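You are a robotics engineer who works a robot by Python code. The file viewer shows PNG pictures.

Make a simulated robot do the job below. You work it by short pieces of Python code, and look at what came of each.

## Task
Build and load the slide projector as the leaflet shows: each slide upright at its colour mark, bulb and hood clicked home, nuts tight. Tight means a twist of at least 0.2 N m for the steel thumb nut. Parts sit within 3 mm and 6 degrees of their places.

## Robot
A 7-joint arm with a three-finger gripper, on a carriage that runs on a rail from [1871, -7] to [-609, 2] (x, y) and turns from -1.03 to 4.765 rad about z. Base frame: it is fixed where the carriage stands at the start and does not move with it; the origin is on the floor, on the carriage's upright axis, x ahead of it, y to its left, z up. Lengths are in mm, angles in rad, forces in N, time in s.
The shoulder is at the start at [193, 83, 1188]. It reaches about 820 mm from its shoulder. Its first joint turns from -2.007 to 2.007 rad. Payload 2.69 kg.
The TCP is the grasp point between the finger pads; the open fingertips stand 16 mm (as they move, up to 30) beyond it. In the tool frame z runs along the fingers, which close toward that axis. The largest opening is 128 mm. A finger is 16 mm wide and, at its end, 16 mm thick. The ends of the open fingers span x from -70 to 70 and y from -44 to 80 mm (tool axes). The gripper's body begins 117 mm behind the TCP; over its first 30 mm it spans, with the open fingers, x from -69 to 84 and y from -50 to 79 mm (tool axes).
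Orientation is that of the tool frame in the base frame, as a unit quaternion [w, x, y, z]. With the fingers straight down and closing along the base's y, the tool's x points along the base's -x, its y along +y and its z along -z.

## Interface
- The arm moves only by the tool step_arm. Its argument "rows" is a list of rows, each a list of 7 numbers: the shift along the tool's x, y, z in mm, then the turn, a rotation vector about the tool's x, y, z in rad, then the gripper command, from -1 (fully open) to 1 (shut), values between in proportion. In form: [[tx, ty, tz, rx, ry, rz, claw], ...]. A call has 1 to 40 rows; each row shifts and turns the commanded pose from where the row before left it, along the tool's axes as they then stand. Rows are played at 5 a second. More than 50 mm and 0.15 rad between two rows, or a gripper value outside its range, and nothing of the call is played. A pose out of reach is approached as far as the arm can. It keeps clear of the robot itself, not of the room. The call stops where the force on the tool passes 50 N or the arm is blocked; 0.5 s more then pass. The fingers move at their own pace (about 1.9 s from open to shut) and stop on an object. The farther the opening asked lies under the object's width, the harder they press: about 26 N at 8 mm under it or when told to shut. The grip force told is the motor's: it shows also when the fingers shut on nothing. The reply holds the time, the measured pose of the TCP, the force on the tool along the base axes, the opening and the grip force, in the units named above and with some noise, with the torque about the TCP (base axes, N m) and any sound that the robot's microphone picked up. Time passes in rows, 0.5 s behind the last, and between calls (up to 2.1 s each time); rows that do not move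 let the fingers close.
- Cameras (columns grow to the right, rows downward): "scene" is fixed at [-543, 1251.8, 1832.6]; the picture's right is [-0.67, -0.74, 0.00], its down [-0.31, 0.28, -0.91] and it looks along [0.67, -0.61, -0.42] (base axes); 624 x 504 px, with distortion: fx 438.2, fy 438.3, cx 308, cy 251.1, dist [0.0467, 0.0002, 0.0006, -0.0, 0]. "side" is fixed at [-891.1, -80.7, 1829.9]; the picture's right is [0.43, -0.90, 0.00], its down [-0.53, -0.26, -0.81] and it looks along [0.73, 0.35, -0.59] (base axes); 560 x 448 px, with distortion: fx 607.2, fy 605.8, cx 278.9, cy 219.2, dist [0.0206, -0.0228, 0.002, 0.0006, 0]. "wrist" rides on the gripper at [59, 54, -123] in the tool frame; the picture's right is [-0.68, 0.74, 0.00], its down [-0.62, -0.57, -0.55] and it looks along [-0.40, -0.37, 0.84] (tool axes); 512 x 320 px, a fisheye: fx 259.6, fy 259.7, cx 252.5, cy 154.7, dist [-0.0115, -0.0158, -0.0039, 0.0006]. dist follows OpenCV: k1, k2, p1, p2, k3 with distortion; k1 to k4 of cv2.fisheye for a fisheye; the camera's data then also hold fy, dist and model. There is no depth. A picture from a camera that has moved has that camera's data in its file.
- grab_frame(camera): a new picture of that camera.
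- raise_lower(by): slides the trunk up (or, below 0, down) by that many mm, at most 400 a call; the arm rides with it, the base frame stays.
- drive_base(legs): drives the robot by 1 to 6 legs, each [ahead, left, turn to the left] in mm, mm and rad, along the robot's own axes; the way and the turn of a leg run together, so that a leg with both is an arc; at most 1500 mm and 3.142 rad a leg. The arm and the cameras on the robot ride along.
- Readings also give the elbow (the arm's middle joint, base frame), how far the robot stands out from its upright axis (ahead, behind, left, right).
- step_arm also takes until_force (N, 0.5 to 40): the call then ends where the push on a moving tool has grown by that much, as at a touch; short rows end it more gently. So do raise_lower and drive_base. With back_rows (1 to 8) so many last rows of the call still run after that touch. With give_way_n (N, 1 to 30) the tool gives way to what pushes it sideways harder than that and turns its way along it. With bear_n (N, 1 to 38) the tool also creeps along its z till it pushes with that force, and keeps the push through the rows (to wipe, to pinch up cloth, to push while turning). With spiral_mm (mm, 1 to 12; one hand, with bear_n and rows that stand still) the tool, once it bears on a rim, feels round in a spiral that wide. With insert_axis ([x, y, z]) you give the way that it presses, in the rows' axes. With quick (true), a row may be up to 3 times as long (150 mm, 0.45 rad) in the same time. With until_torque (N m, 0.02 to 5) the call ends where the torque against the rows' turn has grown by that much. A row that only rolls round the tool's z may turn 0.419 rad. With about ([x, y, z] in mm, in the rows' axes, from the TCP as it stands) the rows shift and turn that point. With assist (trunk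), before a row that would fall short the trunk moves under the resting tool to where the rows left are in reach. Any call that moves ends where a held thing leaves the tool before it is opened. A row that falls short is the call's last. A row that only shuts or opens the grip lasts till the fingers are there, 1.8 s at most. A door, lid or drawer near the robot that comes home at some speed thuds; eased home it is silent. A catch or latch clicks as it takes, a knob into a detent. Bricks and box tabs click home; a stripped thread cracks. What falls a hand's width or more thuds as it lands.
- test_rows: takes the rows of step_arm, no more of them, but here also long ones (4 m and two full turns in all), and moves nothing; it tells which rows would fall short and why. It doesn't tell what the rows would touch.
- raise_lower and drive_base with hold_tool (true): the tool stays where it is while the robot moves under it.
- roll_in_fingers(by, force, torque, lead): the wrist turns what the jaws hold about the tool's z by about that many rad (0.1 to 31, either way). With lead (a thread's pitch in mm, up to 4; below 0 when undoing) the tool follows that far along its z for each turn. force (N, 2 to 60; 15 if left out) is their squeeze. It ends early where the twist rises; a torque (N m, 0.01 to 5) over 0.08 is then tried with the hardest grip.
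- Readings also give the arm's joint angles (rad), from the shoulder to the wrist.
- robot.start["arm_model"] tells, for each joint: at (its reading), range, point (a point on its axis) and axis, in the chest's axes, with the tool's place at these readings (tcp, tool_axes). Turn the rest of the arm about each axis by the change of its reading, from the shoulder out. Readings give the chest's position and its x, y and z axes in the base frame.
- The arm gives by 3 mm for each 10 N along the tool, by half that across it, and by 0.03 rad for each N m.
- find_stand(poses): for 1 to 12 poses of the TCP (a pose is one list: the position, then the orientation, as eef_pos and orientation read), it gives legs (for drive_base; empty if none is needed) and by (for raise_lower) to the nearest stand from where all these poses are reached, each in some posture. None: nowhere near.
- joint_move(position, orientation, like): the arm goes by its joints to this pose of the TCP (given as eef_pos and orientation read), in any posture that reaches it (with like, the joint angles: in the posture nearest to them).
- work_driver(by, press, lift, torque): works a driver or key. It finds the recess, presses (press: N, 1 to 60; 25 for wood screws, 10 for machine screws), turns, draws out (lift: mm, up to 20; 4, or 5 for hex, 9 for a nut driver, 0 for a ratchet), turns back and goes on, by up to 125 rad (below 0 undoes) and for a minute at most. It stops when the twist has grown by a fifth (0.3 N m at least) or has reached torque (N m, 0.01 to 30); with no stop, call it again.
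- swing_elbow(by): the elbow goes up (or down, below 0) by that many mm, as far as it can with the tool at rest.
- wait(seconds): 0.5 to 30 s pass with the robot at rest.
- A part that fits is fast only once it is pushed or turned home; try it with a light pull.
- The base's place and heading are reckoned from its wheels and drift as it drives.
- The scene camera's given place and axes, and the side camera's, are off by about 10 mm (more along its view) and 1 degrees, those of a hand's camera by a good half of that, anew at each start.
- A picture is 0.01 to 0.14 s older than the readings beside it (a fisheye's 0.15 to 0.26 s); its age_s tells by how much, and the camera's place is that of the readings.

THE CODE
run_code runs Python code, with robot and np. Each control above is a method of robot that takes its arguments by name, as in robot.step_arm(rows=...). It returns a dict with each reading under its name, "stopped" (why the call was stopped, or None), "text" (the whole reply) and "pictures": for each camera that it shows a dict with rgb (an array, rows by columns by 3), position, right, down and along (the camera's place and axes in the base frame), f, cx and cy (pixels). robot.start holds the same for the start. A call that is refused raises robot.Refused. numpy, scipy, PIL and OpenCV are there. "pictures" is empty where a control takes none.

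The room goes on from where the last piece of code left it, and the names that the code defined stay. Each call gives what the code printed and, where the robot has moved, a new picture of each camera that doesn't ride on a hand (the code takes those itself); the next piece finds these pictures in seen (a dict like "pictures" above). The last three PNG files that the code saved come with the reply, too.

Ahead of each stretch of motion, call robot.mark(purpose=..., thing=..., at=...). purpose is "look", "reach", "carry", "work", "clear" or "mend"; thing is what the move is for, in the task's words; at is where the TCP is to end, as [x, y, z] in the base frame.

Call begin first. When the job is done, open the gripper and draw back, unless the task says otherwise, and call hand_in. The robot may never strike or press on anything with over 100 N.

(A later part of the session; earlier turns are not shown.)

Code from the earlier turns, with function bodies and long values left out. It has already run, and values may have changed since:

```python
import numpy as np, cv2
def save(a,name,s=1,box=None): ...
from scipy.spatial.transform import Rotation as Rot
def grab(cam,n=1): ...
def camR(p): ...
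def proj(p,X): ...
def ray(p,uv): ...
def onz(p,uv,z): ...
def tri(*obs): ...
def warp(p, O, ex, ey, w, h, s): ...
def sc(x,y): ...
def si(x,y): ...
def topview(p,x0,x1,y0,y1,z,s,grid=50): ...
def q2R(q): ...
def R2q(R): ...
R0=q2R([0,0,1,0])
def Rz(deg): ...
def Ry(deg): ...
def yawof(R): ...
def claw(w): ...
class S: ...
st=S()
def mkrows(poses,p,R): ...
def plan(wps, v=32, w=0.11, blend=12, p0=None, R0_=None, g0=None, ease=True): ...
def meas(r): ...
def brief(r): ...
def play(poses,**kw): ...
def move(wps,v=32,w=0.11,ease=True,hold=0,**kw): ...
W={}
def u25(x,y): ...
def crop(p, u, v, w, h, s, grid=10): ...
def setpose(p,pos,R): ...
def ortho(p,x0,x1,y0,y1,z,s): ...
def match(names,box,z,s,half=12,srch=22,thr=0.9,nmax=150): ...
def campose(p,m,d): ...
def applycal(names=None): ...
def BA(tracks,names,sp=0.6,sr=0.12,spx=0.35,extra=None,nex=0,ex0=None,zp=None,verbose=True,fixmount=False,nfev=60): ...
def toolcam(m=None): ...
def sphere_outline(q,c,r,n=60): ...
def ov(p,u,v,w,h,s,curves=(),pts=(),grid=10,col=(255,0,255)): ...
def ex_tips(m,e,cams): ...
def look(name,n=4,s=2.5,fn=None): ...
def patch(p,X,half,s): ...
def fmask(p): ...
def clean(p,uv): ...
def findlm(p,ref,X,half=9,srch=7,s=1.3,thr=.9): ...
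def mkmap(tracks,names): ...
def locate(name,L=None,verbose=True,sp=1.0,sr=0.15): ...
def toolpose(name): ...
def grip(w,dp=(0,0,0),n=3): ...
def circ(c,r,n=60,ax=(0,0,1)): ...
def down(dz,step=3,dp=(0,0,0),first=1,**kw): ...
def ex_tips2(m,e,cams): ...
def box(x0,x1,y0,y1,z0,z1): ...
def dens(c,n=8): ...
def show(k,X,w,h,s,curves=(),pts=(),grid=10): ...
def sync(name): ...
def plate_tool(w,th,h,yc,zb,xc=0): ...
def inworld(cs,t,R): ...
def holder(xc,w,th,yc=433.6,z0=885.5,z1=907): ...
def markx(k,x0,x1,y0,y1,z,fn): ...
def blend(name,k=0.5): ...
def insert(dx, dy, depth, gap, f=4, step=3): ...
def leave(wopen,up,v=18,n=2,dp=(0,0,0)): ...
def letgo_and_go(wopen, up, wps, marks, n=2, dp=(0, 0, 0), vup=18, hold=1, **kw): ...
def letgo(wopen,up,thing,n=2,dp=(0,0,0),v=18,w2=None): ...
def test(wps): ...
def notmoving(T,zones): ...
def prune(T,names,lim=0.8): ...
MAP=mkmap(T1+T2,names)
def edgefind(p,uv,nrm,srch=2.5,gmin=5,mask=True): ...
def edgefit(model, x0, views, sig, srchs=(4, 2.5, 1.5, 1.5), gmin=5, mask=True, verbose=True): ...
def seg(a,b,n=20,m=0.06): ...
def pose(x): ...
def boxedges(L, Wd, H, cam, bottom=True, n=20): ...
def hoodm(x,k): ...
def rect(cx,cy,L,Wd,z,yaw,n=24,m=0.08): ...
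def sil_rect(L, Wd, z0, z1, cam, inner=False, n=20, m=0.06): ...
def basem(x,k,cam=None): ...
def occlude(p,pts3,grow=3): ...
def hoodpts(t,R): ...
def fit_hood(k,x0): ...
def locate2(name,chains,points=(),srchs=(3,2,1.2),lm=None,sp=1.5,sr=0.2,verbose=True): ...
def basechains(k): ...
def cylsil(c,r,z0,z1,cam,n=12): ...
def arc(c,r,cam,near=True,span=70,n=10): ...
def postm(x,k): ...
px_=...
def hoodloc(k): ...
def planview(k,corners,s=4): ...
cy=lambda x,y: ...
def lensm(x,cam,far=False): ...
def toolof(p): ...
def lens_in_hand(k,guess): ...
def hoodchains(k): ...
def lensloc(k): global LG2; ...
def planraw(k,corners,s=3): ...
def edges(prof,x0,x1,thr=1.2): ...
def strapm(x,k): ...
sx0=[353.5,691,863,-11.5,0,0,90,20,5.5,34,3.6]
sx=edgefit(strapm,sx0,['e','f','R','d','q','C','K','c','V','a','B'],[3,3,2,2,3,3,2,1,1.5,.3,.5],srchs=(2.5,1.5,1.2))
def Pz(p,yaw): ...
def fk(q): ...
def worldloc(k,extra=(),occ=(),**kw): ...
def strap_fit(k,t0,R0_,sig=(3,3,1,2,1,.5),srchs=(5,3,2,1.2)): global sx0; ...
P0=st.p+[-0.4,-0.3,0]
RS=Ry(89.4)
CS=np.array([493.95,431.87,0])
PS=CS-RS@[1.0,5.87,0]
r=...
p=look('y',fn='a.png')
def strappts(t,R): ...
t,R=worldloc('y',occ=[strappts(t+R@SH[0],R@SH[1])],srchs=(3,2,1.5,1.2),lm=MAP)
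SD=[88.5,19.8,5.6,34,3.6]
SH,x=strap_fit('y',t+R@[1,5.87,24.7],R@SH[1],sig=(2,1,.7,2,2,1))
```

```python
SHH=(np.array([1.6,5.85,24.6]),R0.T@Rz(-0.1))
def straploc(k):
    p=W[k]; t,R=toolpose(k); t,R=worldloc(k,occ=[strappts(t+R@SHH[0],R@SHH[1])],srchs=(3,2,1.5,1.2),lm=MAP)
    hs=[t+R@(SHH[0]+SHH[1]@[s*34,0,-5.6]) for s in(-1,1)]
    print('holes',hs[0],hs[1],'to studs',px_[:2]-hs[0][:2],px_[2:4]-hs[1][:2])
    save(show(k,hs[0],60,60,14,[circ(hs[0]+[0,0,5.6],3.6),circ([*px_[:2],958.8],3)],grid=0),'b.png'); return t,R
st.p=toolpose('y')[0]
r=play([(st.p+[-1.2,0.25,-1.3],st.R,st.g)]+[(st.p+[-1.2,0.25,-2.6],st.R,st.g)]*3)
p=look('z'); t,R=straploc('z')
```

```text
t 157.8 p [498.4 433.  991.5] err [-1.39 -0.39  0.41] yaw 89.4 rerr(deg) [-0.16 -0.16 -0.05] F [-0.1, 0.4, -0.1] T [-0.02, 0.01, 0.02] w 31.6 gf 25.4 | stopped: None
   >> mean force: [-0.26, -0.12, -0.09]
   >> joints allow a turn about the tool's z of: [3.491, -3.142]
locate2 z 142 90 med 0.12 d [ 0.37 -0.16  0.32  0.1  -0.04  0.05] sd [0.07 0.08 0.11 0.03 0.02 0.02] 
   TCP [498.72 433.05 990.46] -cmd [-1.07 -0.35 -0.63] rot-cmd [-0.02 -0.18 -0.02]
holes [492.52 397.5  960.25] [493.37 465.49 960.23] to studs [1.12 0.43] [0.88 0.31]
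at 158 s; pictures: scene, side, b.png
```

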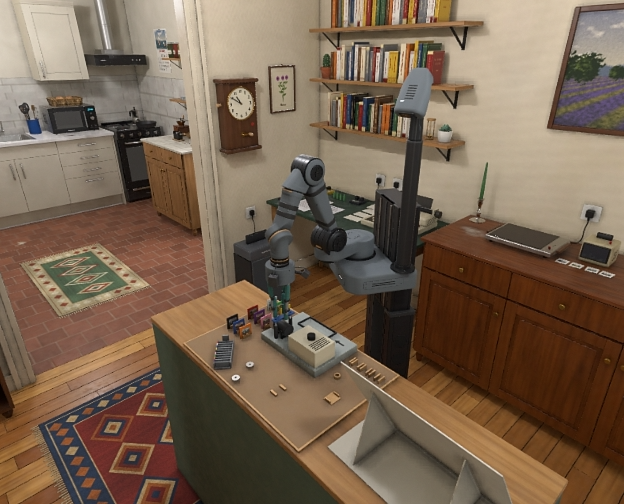

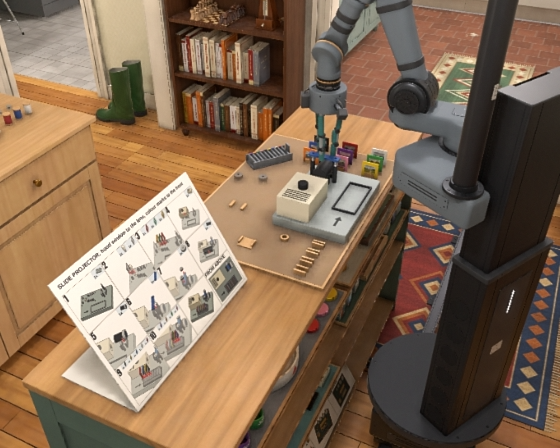

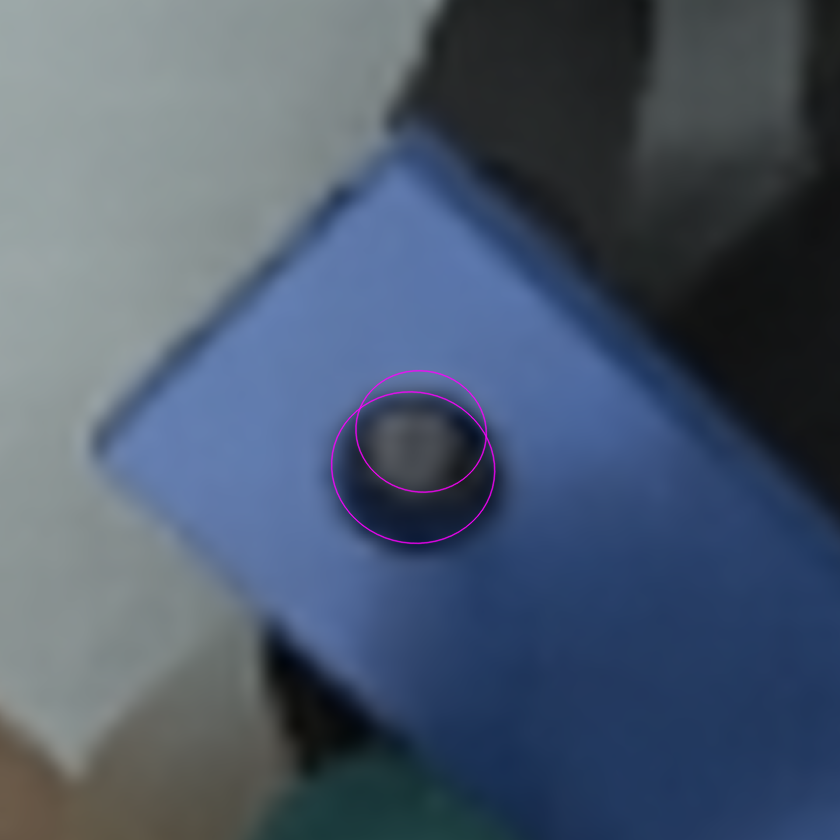

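```python
st.p=toolpose('z')[0]
r=insert(0.55,0.1,23,1.5,f=4)
r=play([(st.p,st.R,st.g)])
p=look('a1',fn='a.png'); t,R=straploc('a1')
```

```text
t 159.4 p [498.6 433.7 990.1] err [-0.67  0.55 22.64] yaw 89.4 rerr(deg) [-0.08 -0.24 -0.05] F [-0.2, 0.5, 0.1] T [-0.01, -0.01, 0.01] w 31.6 gf 26.0 | stopped: stopped in row 6: the force on the tool changed by as much as was asked; the commanded pose now lies on the row's line, as far along as the tool got
   >> joints allow a turn about the tool's z of: [3.491, -3.142]
   >> stopped in row 6: the force on the tool changed by as much as was asked; the commanded pose now lies on the row's line, as far along as the tool got
t 159.7 p [499.1 433.9 990.3] err [0.5 0.2 0.2] yaw 89.4 rerr(deg) [-0.08  0.08 -0.  ] F [-0.3, -0.9, 0.1] T [-0.01, 0.03, 0.01] w 31.6 gf 26.1 | stopped: None
   >> mean force: [0.07, -0.67, 0.67]
   >> joints allow a turn about the tool's z of: [3.491, -3.142]
locate2 a1 139 91 med 0.10 d [-0.27  0.86 -0.35  0.05  0.05  0.1 ] sd [0.07 0.08 0.11 0.03 0.02 0.02] 
   TCP [499.3  434.2  988.66] -cmd [ 0.7   0.5  -1.44] rot-cmd [0.01 0.07 0.03]
holes [493.1  398.63 958.48] [493.95 466.63 958.4 ] to studs [ 0.55 -0.71] [ 0.3  -0.82]
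at 160 s; pictures: scene, side, a.png, b.png
```

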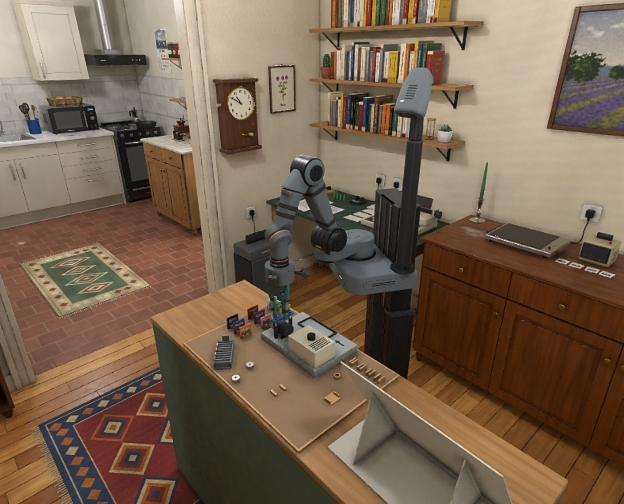

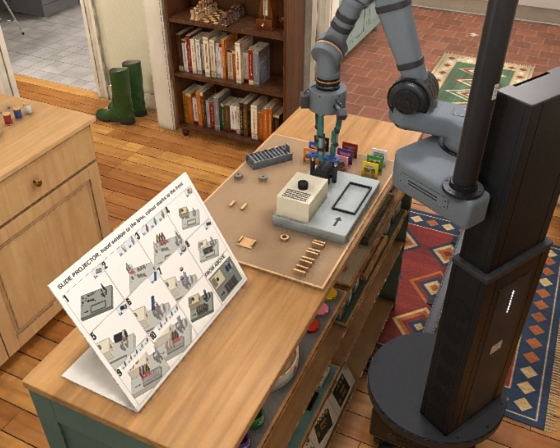

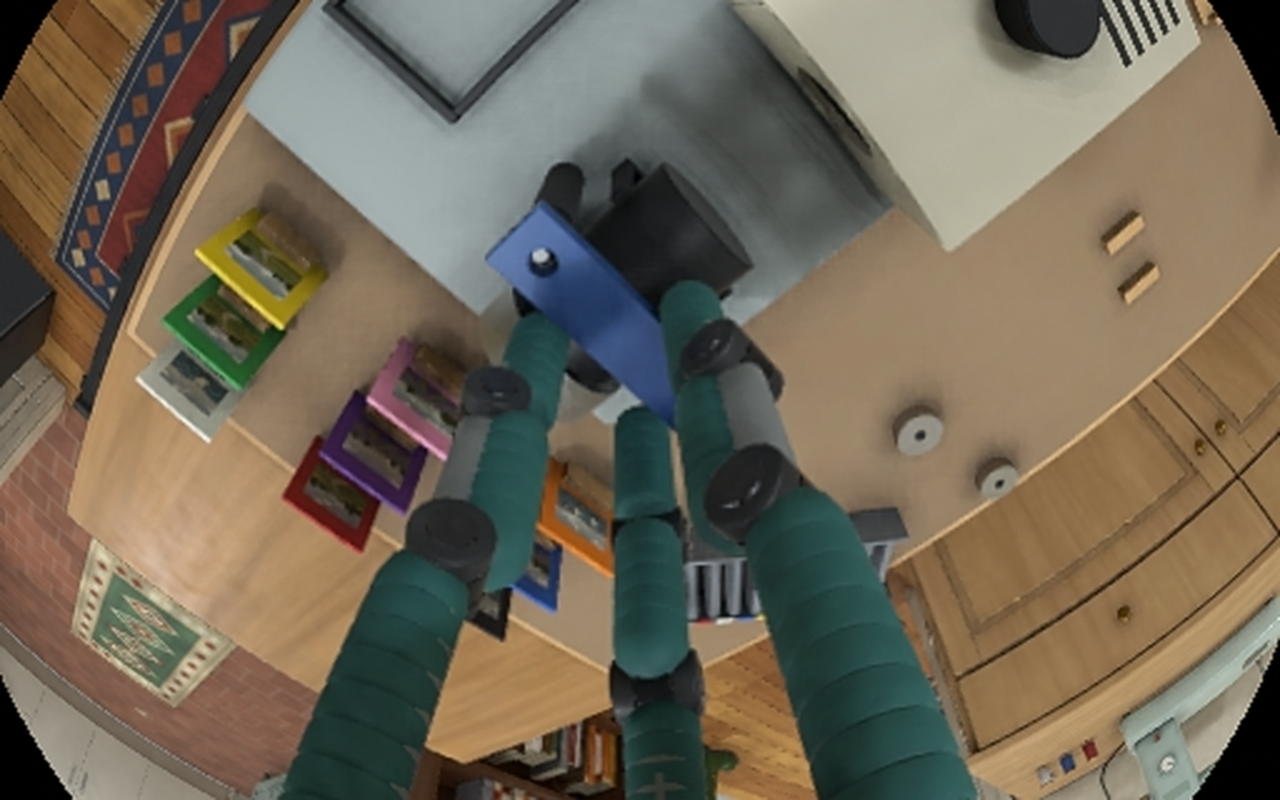

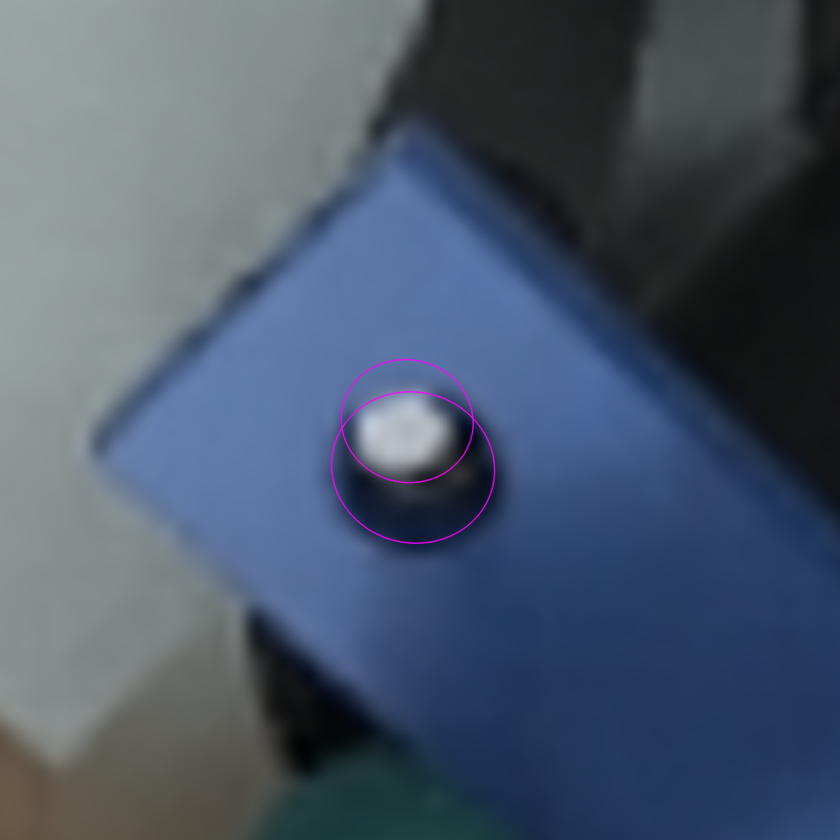

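```python
st.p=toolpose('a1')[0]; st.R=RS; P0=st.p.copy()
r=play([(P0+[.1,-.5,0],RS,st.g),(P0+[.2,-.9,-.2],RS,st.g),(P0+[.2,-.9,-.5],RS,st.g)]+[(P0+[.2,-.8,-d],RS,st.g) for d in (1.2,2.5,5,8,11,14,17,19,21,22)],until_force=5)
r=play([(st.p,st.R,st.g)])
p=look('a2',fn='a.png'); t,R=straploc('a2')
```

```text
t 163.0 p [498.5 433.  969.6] err [-1.   -0.4   2.94] yaw 89.4 rerr(deg) [-0.   -0.16 -0.05] F [0.1, -1.3, 0.5] T [0.04, 0.0, 0.02] w 31.6 gf 26.1 | stopped: stopped in row 13: the force on the tool changed by as much as was asked; the commanded pose now lies on the row's line, as far along as the tool got
   >> joints allow a turn about the tool's z of: [3.491, -3.142]
   >> stopped in row 13: the force on the tool changed by as much as was asked; the commanded pose now lies on the row's line, as far along as the tool got
t 163.2 p [498.5 433.  969.6] err [0. 0. 0.] yaw 89.4 rerr(deg) [-0.16  0.   -0.  ] F [-0.3, 0.2, 0.2] T [0.04, -0.01, -0.02] w 31.6 gf 26.2 | stopped: None
   >> mean force: [0.46, -0.14, -0.2]
   >> joints allow a turn about the tool's z of: [3.491, -3.142]
locate2 a2 127 88 med 0.12 d [ 0.63  0.48 -0.21  0.04  0.01 -0.01] sd [0.06 0.08 0.1  0.03 0.02 0.02] 
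   TCP [499.54 433.49 969.36] -cmd [ 1.04  0.49 -0.24] rot-cmd [ 0.   -0.01 -0.  ]
holes [493.32 397.96 939.14] [494.22 465.95 939.14] to studs [ 0.32 -0.03] [ 0.04 -0.15]
at 163 s; pictures: scene, side, a.png, b.png
```

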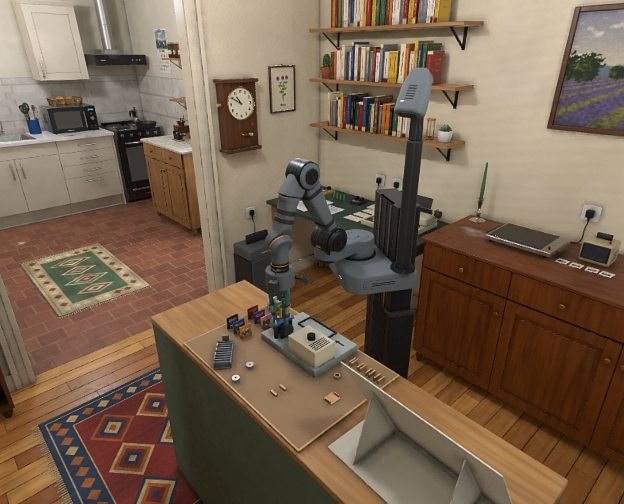

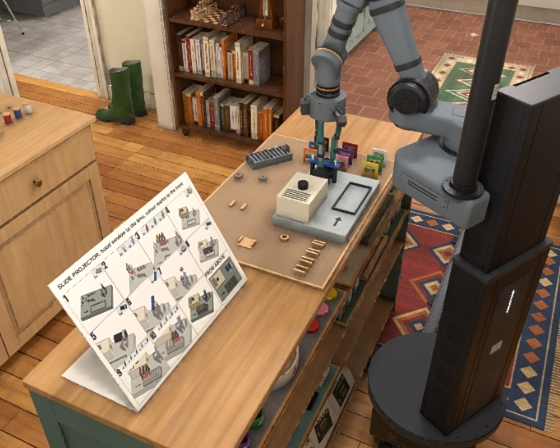

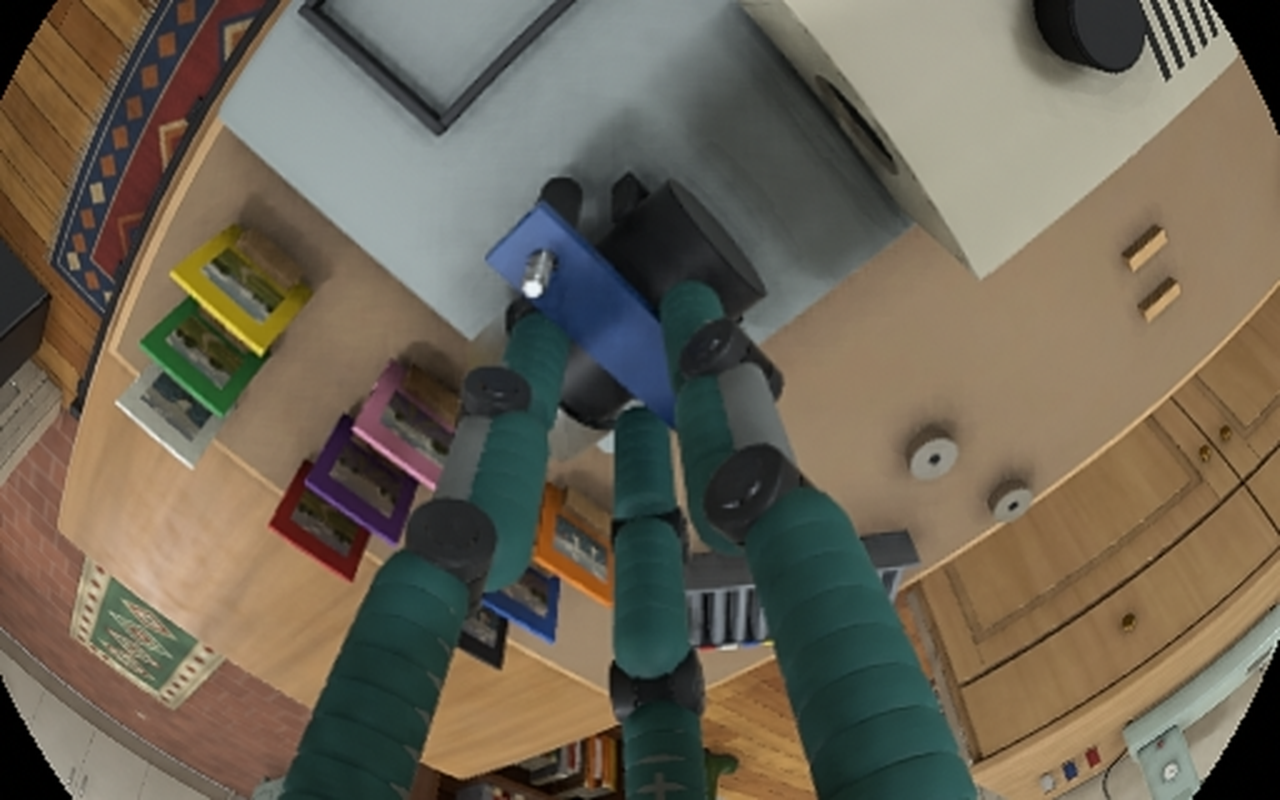

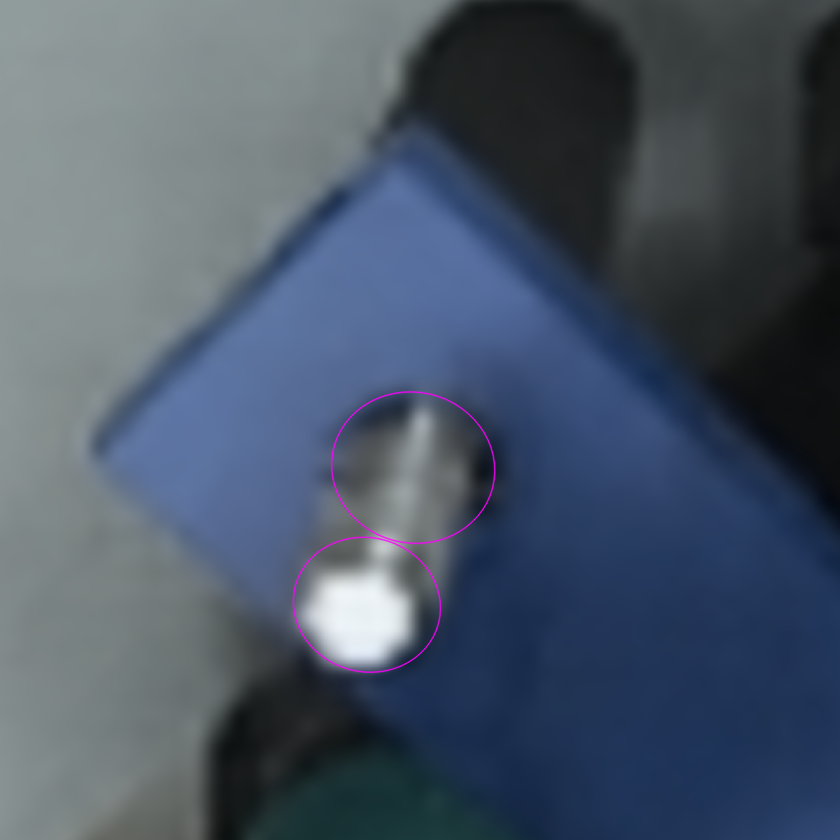

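```python
st.p=toolpose('a2')[0]; st.R=RS
r=letgo(40,30,'strap',n=2)
robot.mark(purpose='reach',thing='thumb nut',at=[457.9,608.3,888.7])
r=move([([485,500,1000],None,claw(44)),([457.9,608.3,940],None,None),([457.9,608.3,910],None,None,16)],hold=2)
p=look('n1',fn='a.png')
def nutm(x,k):
    cam=W[k]['position']; c=np.array(x[:3])
    return [arc(c,x[3],cam,False,100,24),arc(c,x[3],cam,True,70,14),circ(c,x[5],13)[:-1],arc(c-[0,0,x[4]],x[3],cam,True,60,10)]
nx=edgefit(nutm,[457.9,608.3,870.1,13,13,2.8],['A','B','d','e','q','s','u','v','y','a2'],[2,2,2,1,2,1],srchs=(2,1.5,1.2))
def nut_fit(k,c,sig=(3,3,.7),srchs=(5,3,2,1.2),fn='b.png'):
    x=edgefit(nutm,[*c,*nx[3:]],[k],list(sig)+[.05]*3,srchs=srchs); t,R=toolpose(k)
    print('nut top rel. TCP (base axes)',x[:3]-t,'tool',R.T@(x[:3]-t)); save(show(k,x[:3],80,80,10,nutm(x,k),grid=0),fn); return x[:3]-t
dn=nut_fit('n1',nx[:3])
```

```text
t 164.9 p [ 498.3  432.1 1001.2] err [-1.24 -1.39  1.84] yaw 89.4 rerr(deg) [-0.   -0.16 -0.05] F [0.8, 0.1, 0.1] T [-0.01, 0.0, -0.02] w 40.2 gf 0.1 | stopped: None
   >> joints allow a turn about the tool's z of: [3.491, -3.142]
t 167.6 p [458.3 607.8 911.3] err [ 0.4 -0.5  1.3] yaw 89.4 rerr(deg) [-0.   -0.16 -0.05] F [-1.5, -0.2, -0.2] T [0.04, -0.02, -0.01] w 44.0 gf 0.1 | stopped: None
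   >> mean force: [-0.36, -0.09, 0.03]
   >> joints allow a turn about the tool's z of: [3.316, -2.967]
fit [458.27 608.16 869.81  12.76   9.23   2.82] n 501 med 0.11 
  sd [0.06 0.07 0.1  0.05 0.26 0.09]
fit [458.63 608.66 869.82  12.76   9.23   2.84] n 40 med 0.17 
  sd [0.26 0.27 0.62 0.05 0.05 0.05]
nut top rel. TCP (base axes) [ -1.27   0.11 -40.21] tool [-0.16  1.42 40.21]
at 168 s; pictures: scene, side, a.png, b.png
```

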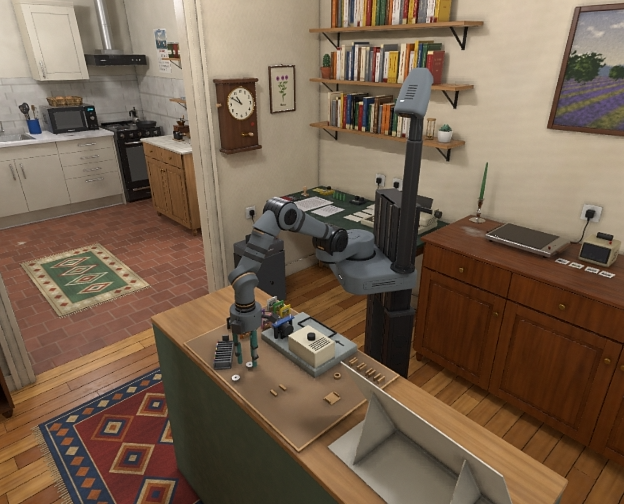

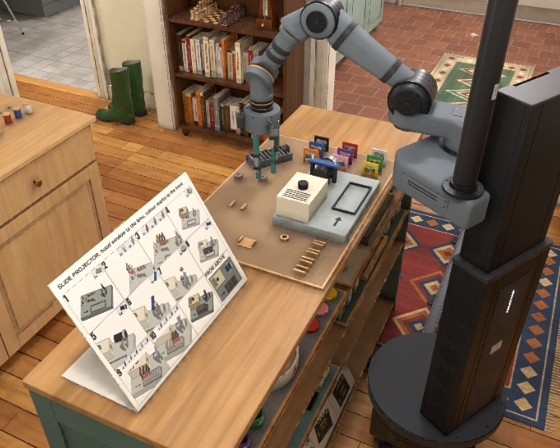

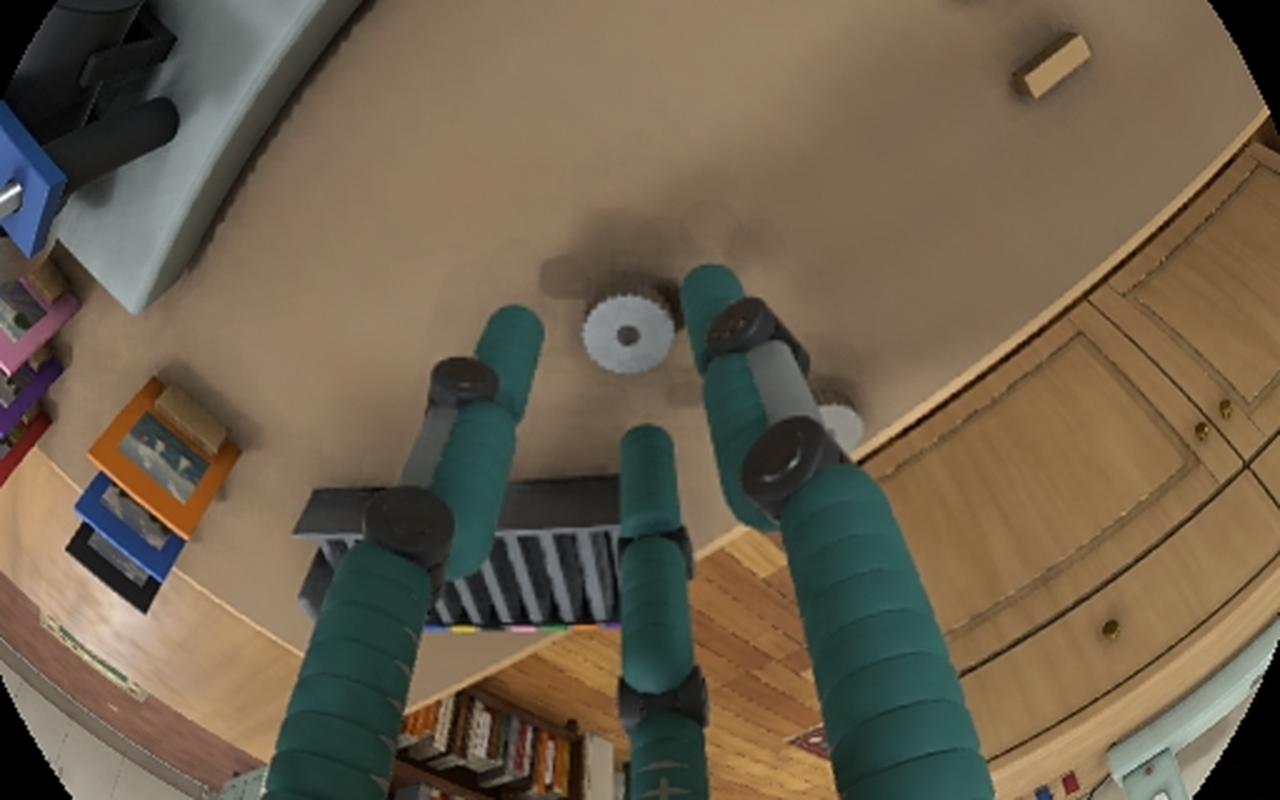

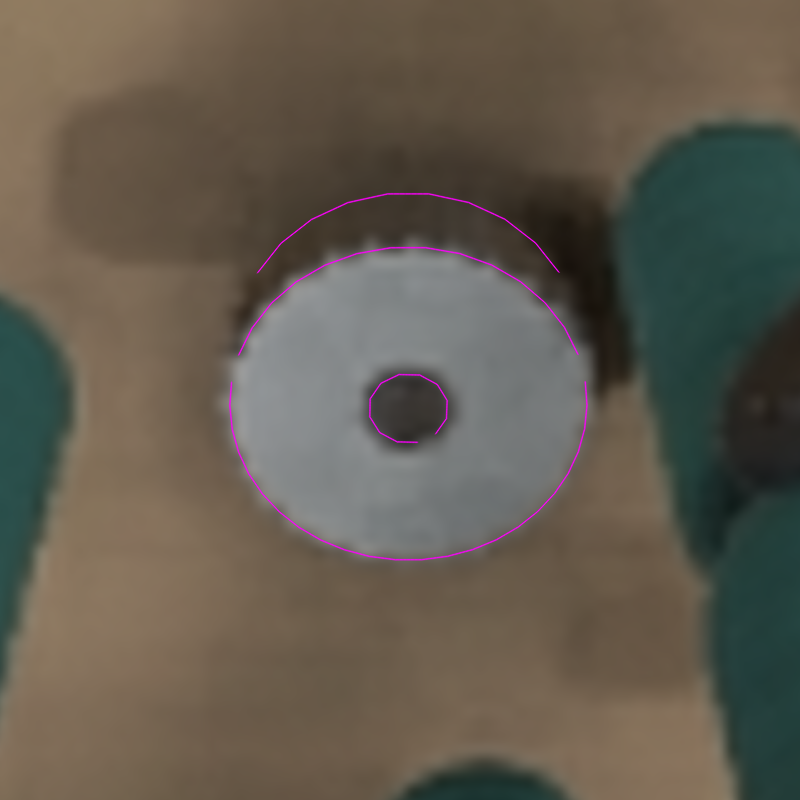

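```python
P0=st.p+[-1.0,0.1,0]
r=play([(P0+[0,0,-d],st.R,claw(40)) for d in (5,11,16,19,21,21.6)],until_force=3)
r=grip(0,n=4)
p=look('n2',fn='a.png'); t,R=toolpose('n2'); dn=nut_fit('n2',t+R@[0,0,18.6],sig=(1,1,1.5))
NZ=-dn[2]
```

```text
t 169.2 p [457.1 606.3 889.1] err [ 0.2 -2.1  0.7] yaw 89.4 rerr(deg) [-0.   -0.16 -0.05] F [-0.2, -0.4, -0.2] T [-0.02, -0.02, -0.01] w 39.5 gf 0.0 | stopped: None
   >> joints allow a turn about the tool's z of: [3.316, -2.967]
t 170.6 p [455.6 607.6 889.5] err [-1.3 -0.8  1.1] yaw 89.4 rerr(deg) [-0.08 -0.24 -0.05] F [-0.4, 0.3, -0.7] T [0.05, -0.01, 0.04] w 24.2 gf 26.1 | stopped: None
   >> mean force: [0.1, 0.12, 0.01]
   >> joints allow a turn about the tool's z of: [3.316, -2.967]
fit [459.22 606.69 869.49  12.76   9.23   2.83] n 16 med 0.25 
  sd [0.49 0.45 1.05 0.05 0.05 0.05]
nut top rel. TCP (base axes) [  0.31  -0.24 -18.59] tool [ 0.18 -0.27 18.59]
at 171 s; pictures: scene, side, a.png, b.png
```

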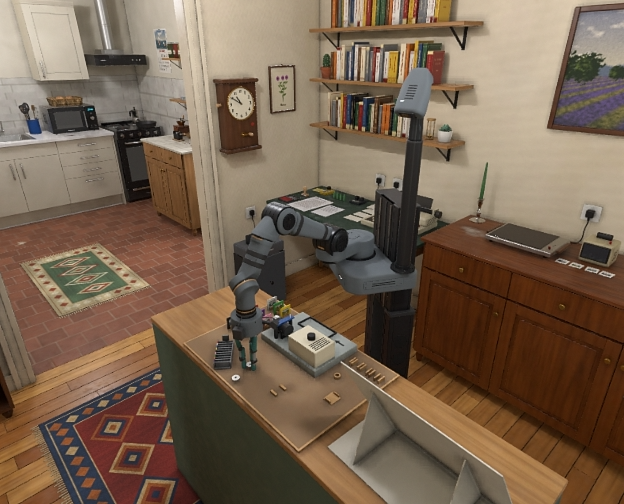

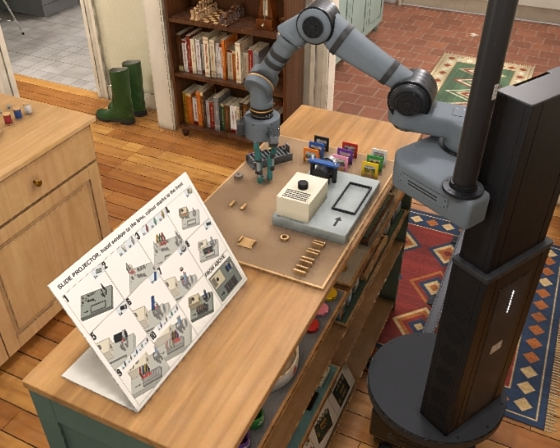

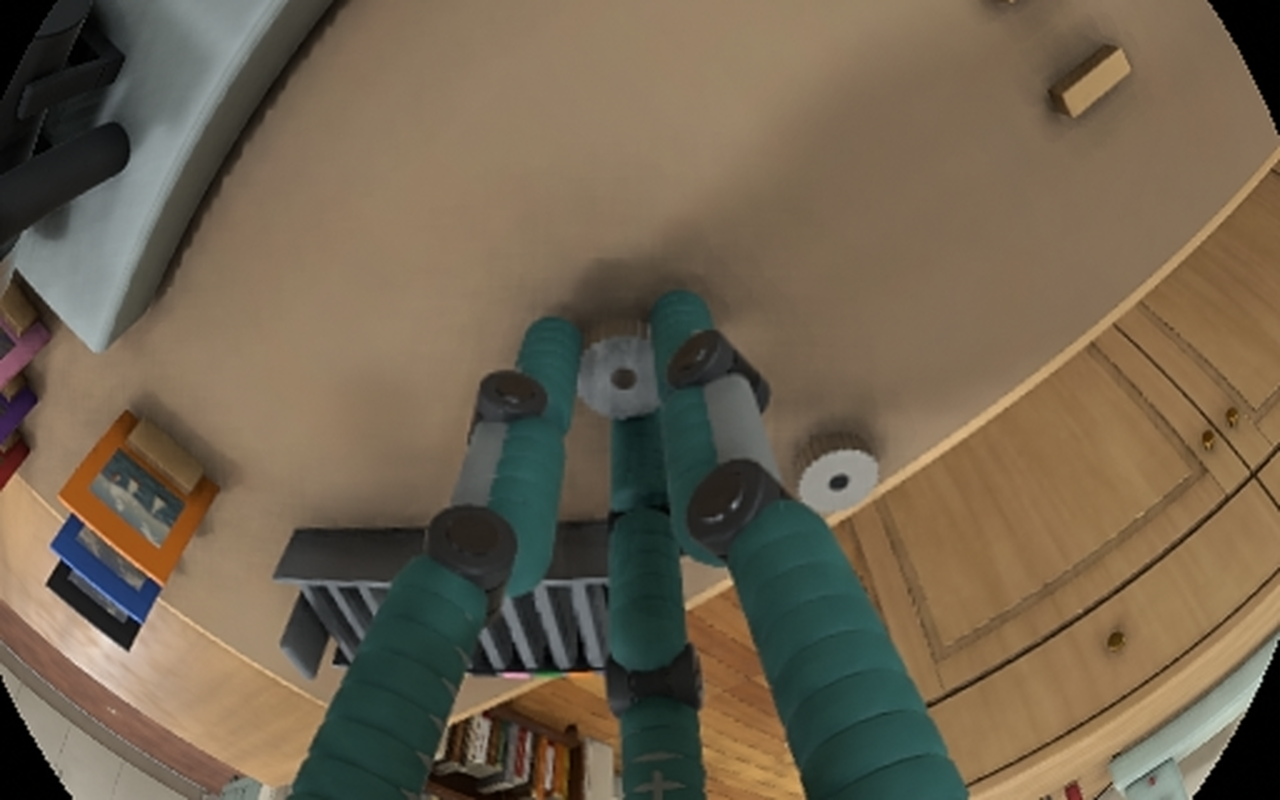

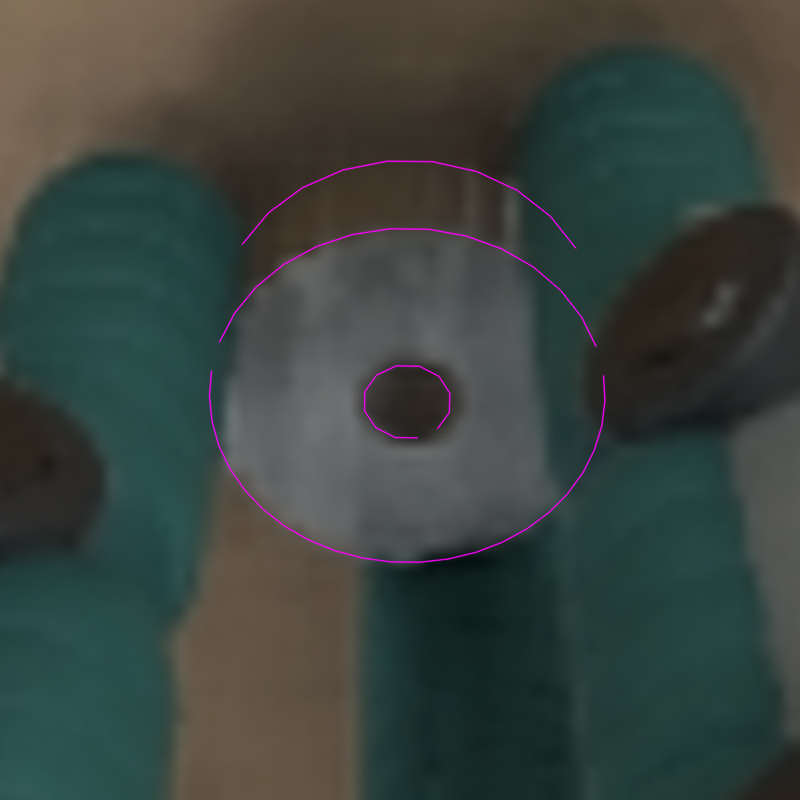

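```python
st.p=np.array([457.6,607.4,888.3])
S1_=np.array([494.25,465.8,958.8]); S2_=np.array([493.65,397.93,958.8])
wps=[([457.6,607,905],None,None,14),([468,570,975],Ry(130),None),([492,475,1015],Ry(195),None),([494.25,465.8,1008],Ry(205),None,16),([494.25,465.8,993.3],Ry(205),None,10)]
ps=plan(wps,v=30,w=0.135); print(len(ps),robot.test_rows(rows=mkrows(ps,st.p,st.R))['text'])
robot.mark(purpose='carry',thing='thumb nut',at=[494.25,465.8,989])
r=play(ps+[ps[-1]]*2)
p=look('n3',fn='a.png')
STRAPT=(np.array([493.9,431.9,944.8]),Rz(89.4))
def nutpts(t,R): return np.concatenate([circ(t+R@[0,0,z],13.5,16) for z in(18,32)])
def nutloc(k):
    p=W[k]; t,R=toolpose(k); t,R=worldloc(k,occ=[nutpts(t,R),strappts(*STRAPT)],srchs=(4,3,2,1.2),lm=MAP)
    print('nut bottom',t+R@[0,0,31.4]); save(show(k,[470,432,920],400,300,3,p['ch']+[circ(S1_,3),circ(S2_,3)],grid=0),'b.png'); return t,R
t,R=nutloc('n3')
```

```text
20 every row is in reach
t 175.0 p [491.4 465.1 996.2] err [-2.85 -0.7   2.9 ] yaw -155.2 rerr(deg) [-0.11 -0.02 -0.18] F [-0.8, -0.7, -0.2] T [-0.01, -0.02, 0.01] w 24.2 gf 26.2 | stopped: None
   >> mean force: [0.33, -0.01, -0.57]
   >> joints allow a turn about the tool's z of: [5.411, -1.047]
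locate2 n3 245 18 med 0.13 d [-0.11 -0.59  0.32  0.09  0.05  0.17] sd [0.17 0.18 0.12 0.06 0.08 0.03] 
   TCP [493.43 466.5  994.51] -cmd [-0.82  0.7   1.21] rot-cmd [ 0.09  0.03 -0.13]
nut bottom [493.41 466.55 963.11]
at 175 s; pictures: scene, side, a.png, b.png
```

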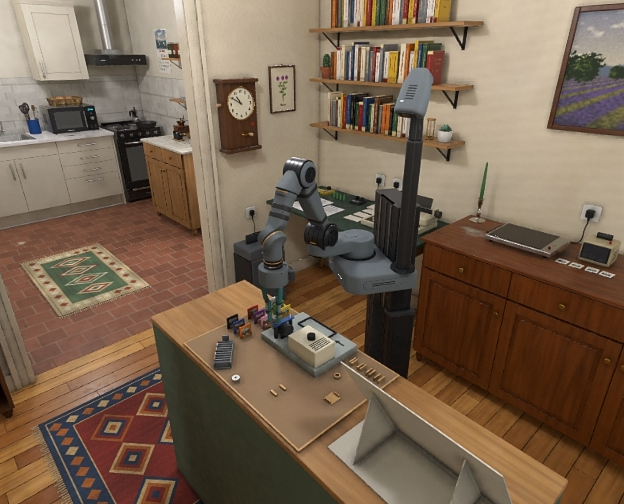

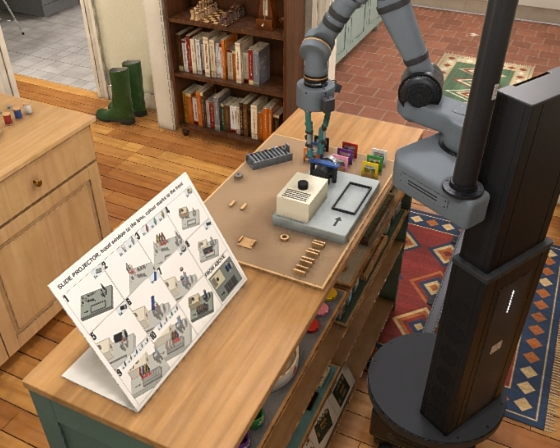

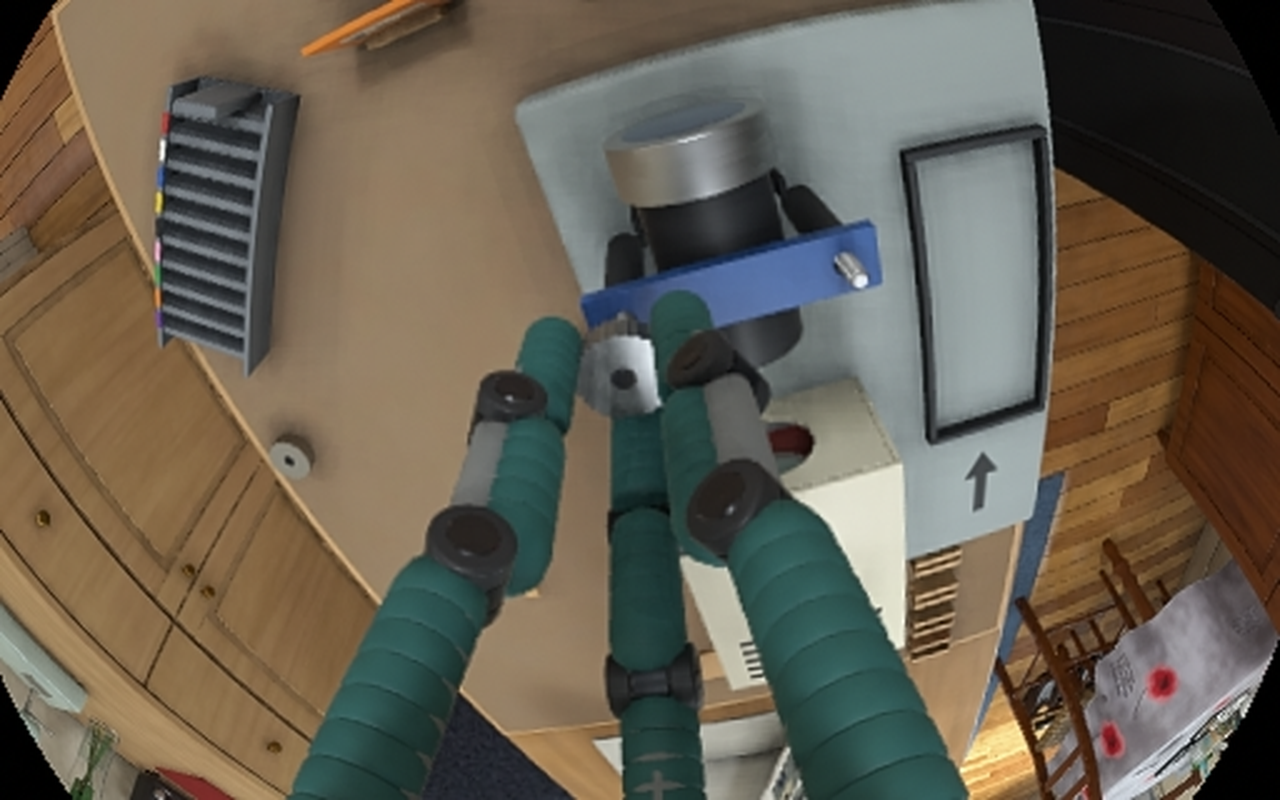

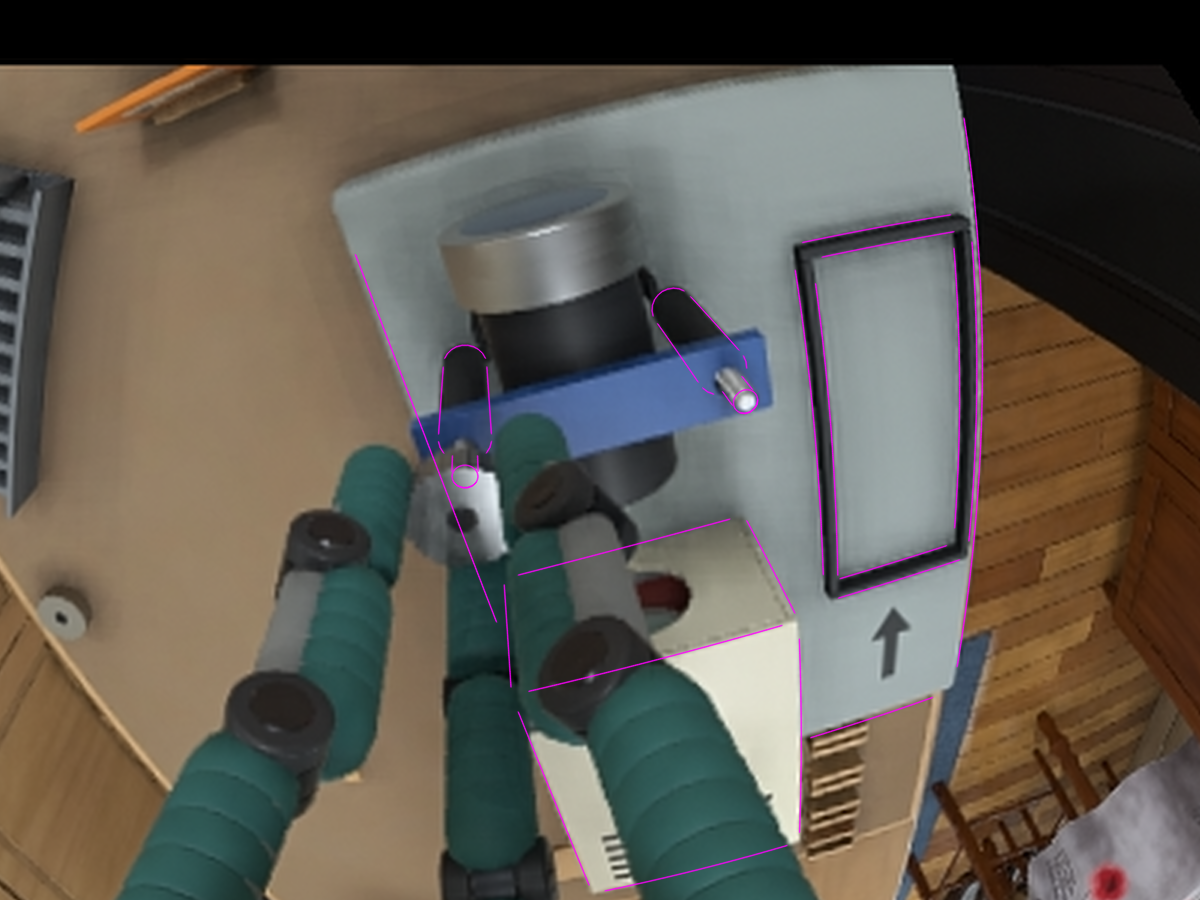

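```python
st.p=toolpose('n3')[0]
r=insert(0.65,-0.6,14,4.0,f=3.5,step=1.5)
r=play([(st.p,st.R,st.g)])
p=look('n4',fn='a.png'); t,R=nutloc('n4')
```

```text
t 177.7 p [492.9 464.1 981. ] err [-1.18 -1.8   0.49] yaw -155.2 rerr(deg) [ 0.    0.   -0.18] F [0.1, -0.1, -0.4] T [0.02, 0.02, 0.01] w 24.2 gf 25.9 | stopped: stopped in row 10: the force on the tool changed by as much as was asked; the commanded pose now lies on the row's line, as far along as the tool got
   >> joints allow a turn about the tool's z of: [5.411, -1.047]
   >> stopped in row 10: the force on the tool changed by as much as was asked; the commanded pose now lies on the row's line, as far along as the tool got
t 177.9 p [492.9 464.1 981. ] err [0. 0. 0.] yaw -155.2 rerr(deg) [0. 0. 0.] F [1.8, 1.4, -0.9] T [0.01, -0.03, 0.05] w 24.2 gf 26.4 | stopped: None
   >> mean force: [0.01, 0.77, -0.02]
   >> joints allow a turn about the tool's z of: [5.411, -1.047]
locate2 n4 247 14 med 0.13 d [ 0.33 -0.47  0.15  0.12 -0.05  0.14] sd [0.15 0.16 0.12 0.06 0.08 0.03] 
   TCP [494.18 465.74 980.24] -cmd [ 1.28  1.64 -0.76] rot-cmd [0.17 0.06 0.01]
nut bottom [494.15 465.83 948.84]
at 178 s; pictures: scene, side, a.png, b.png
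```

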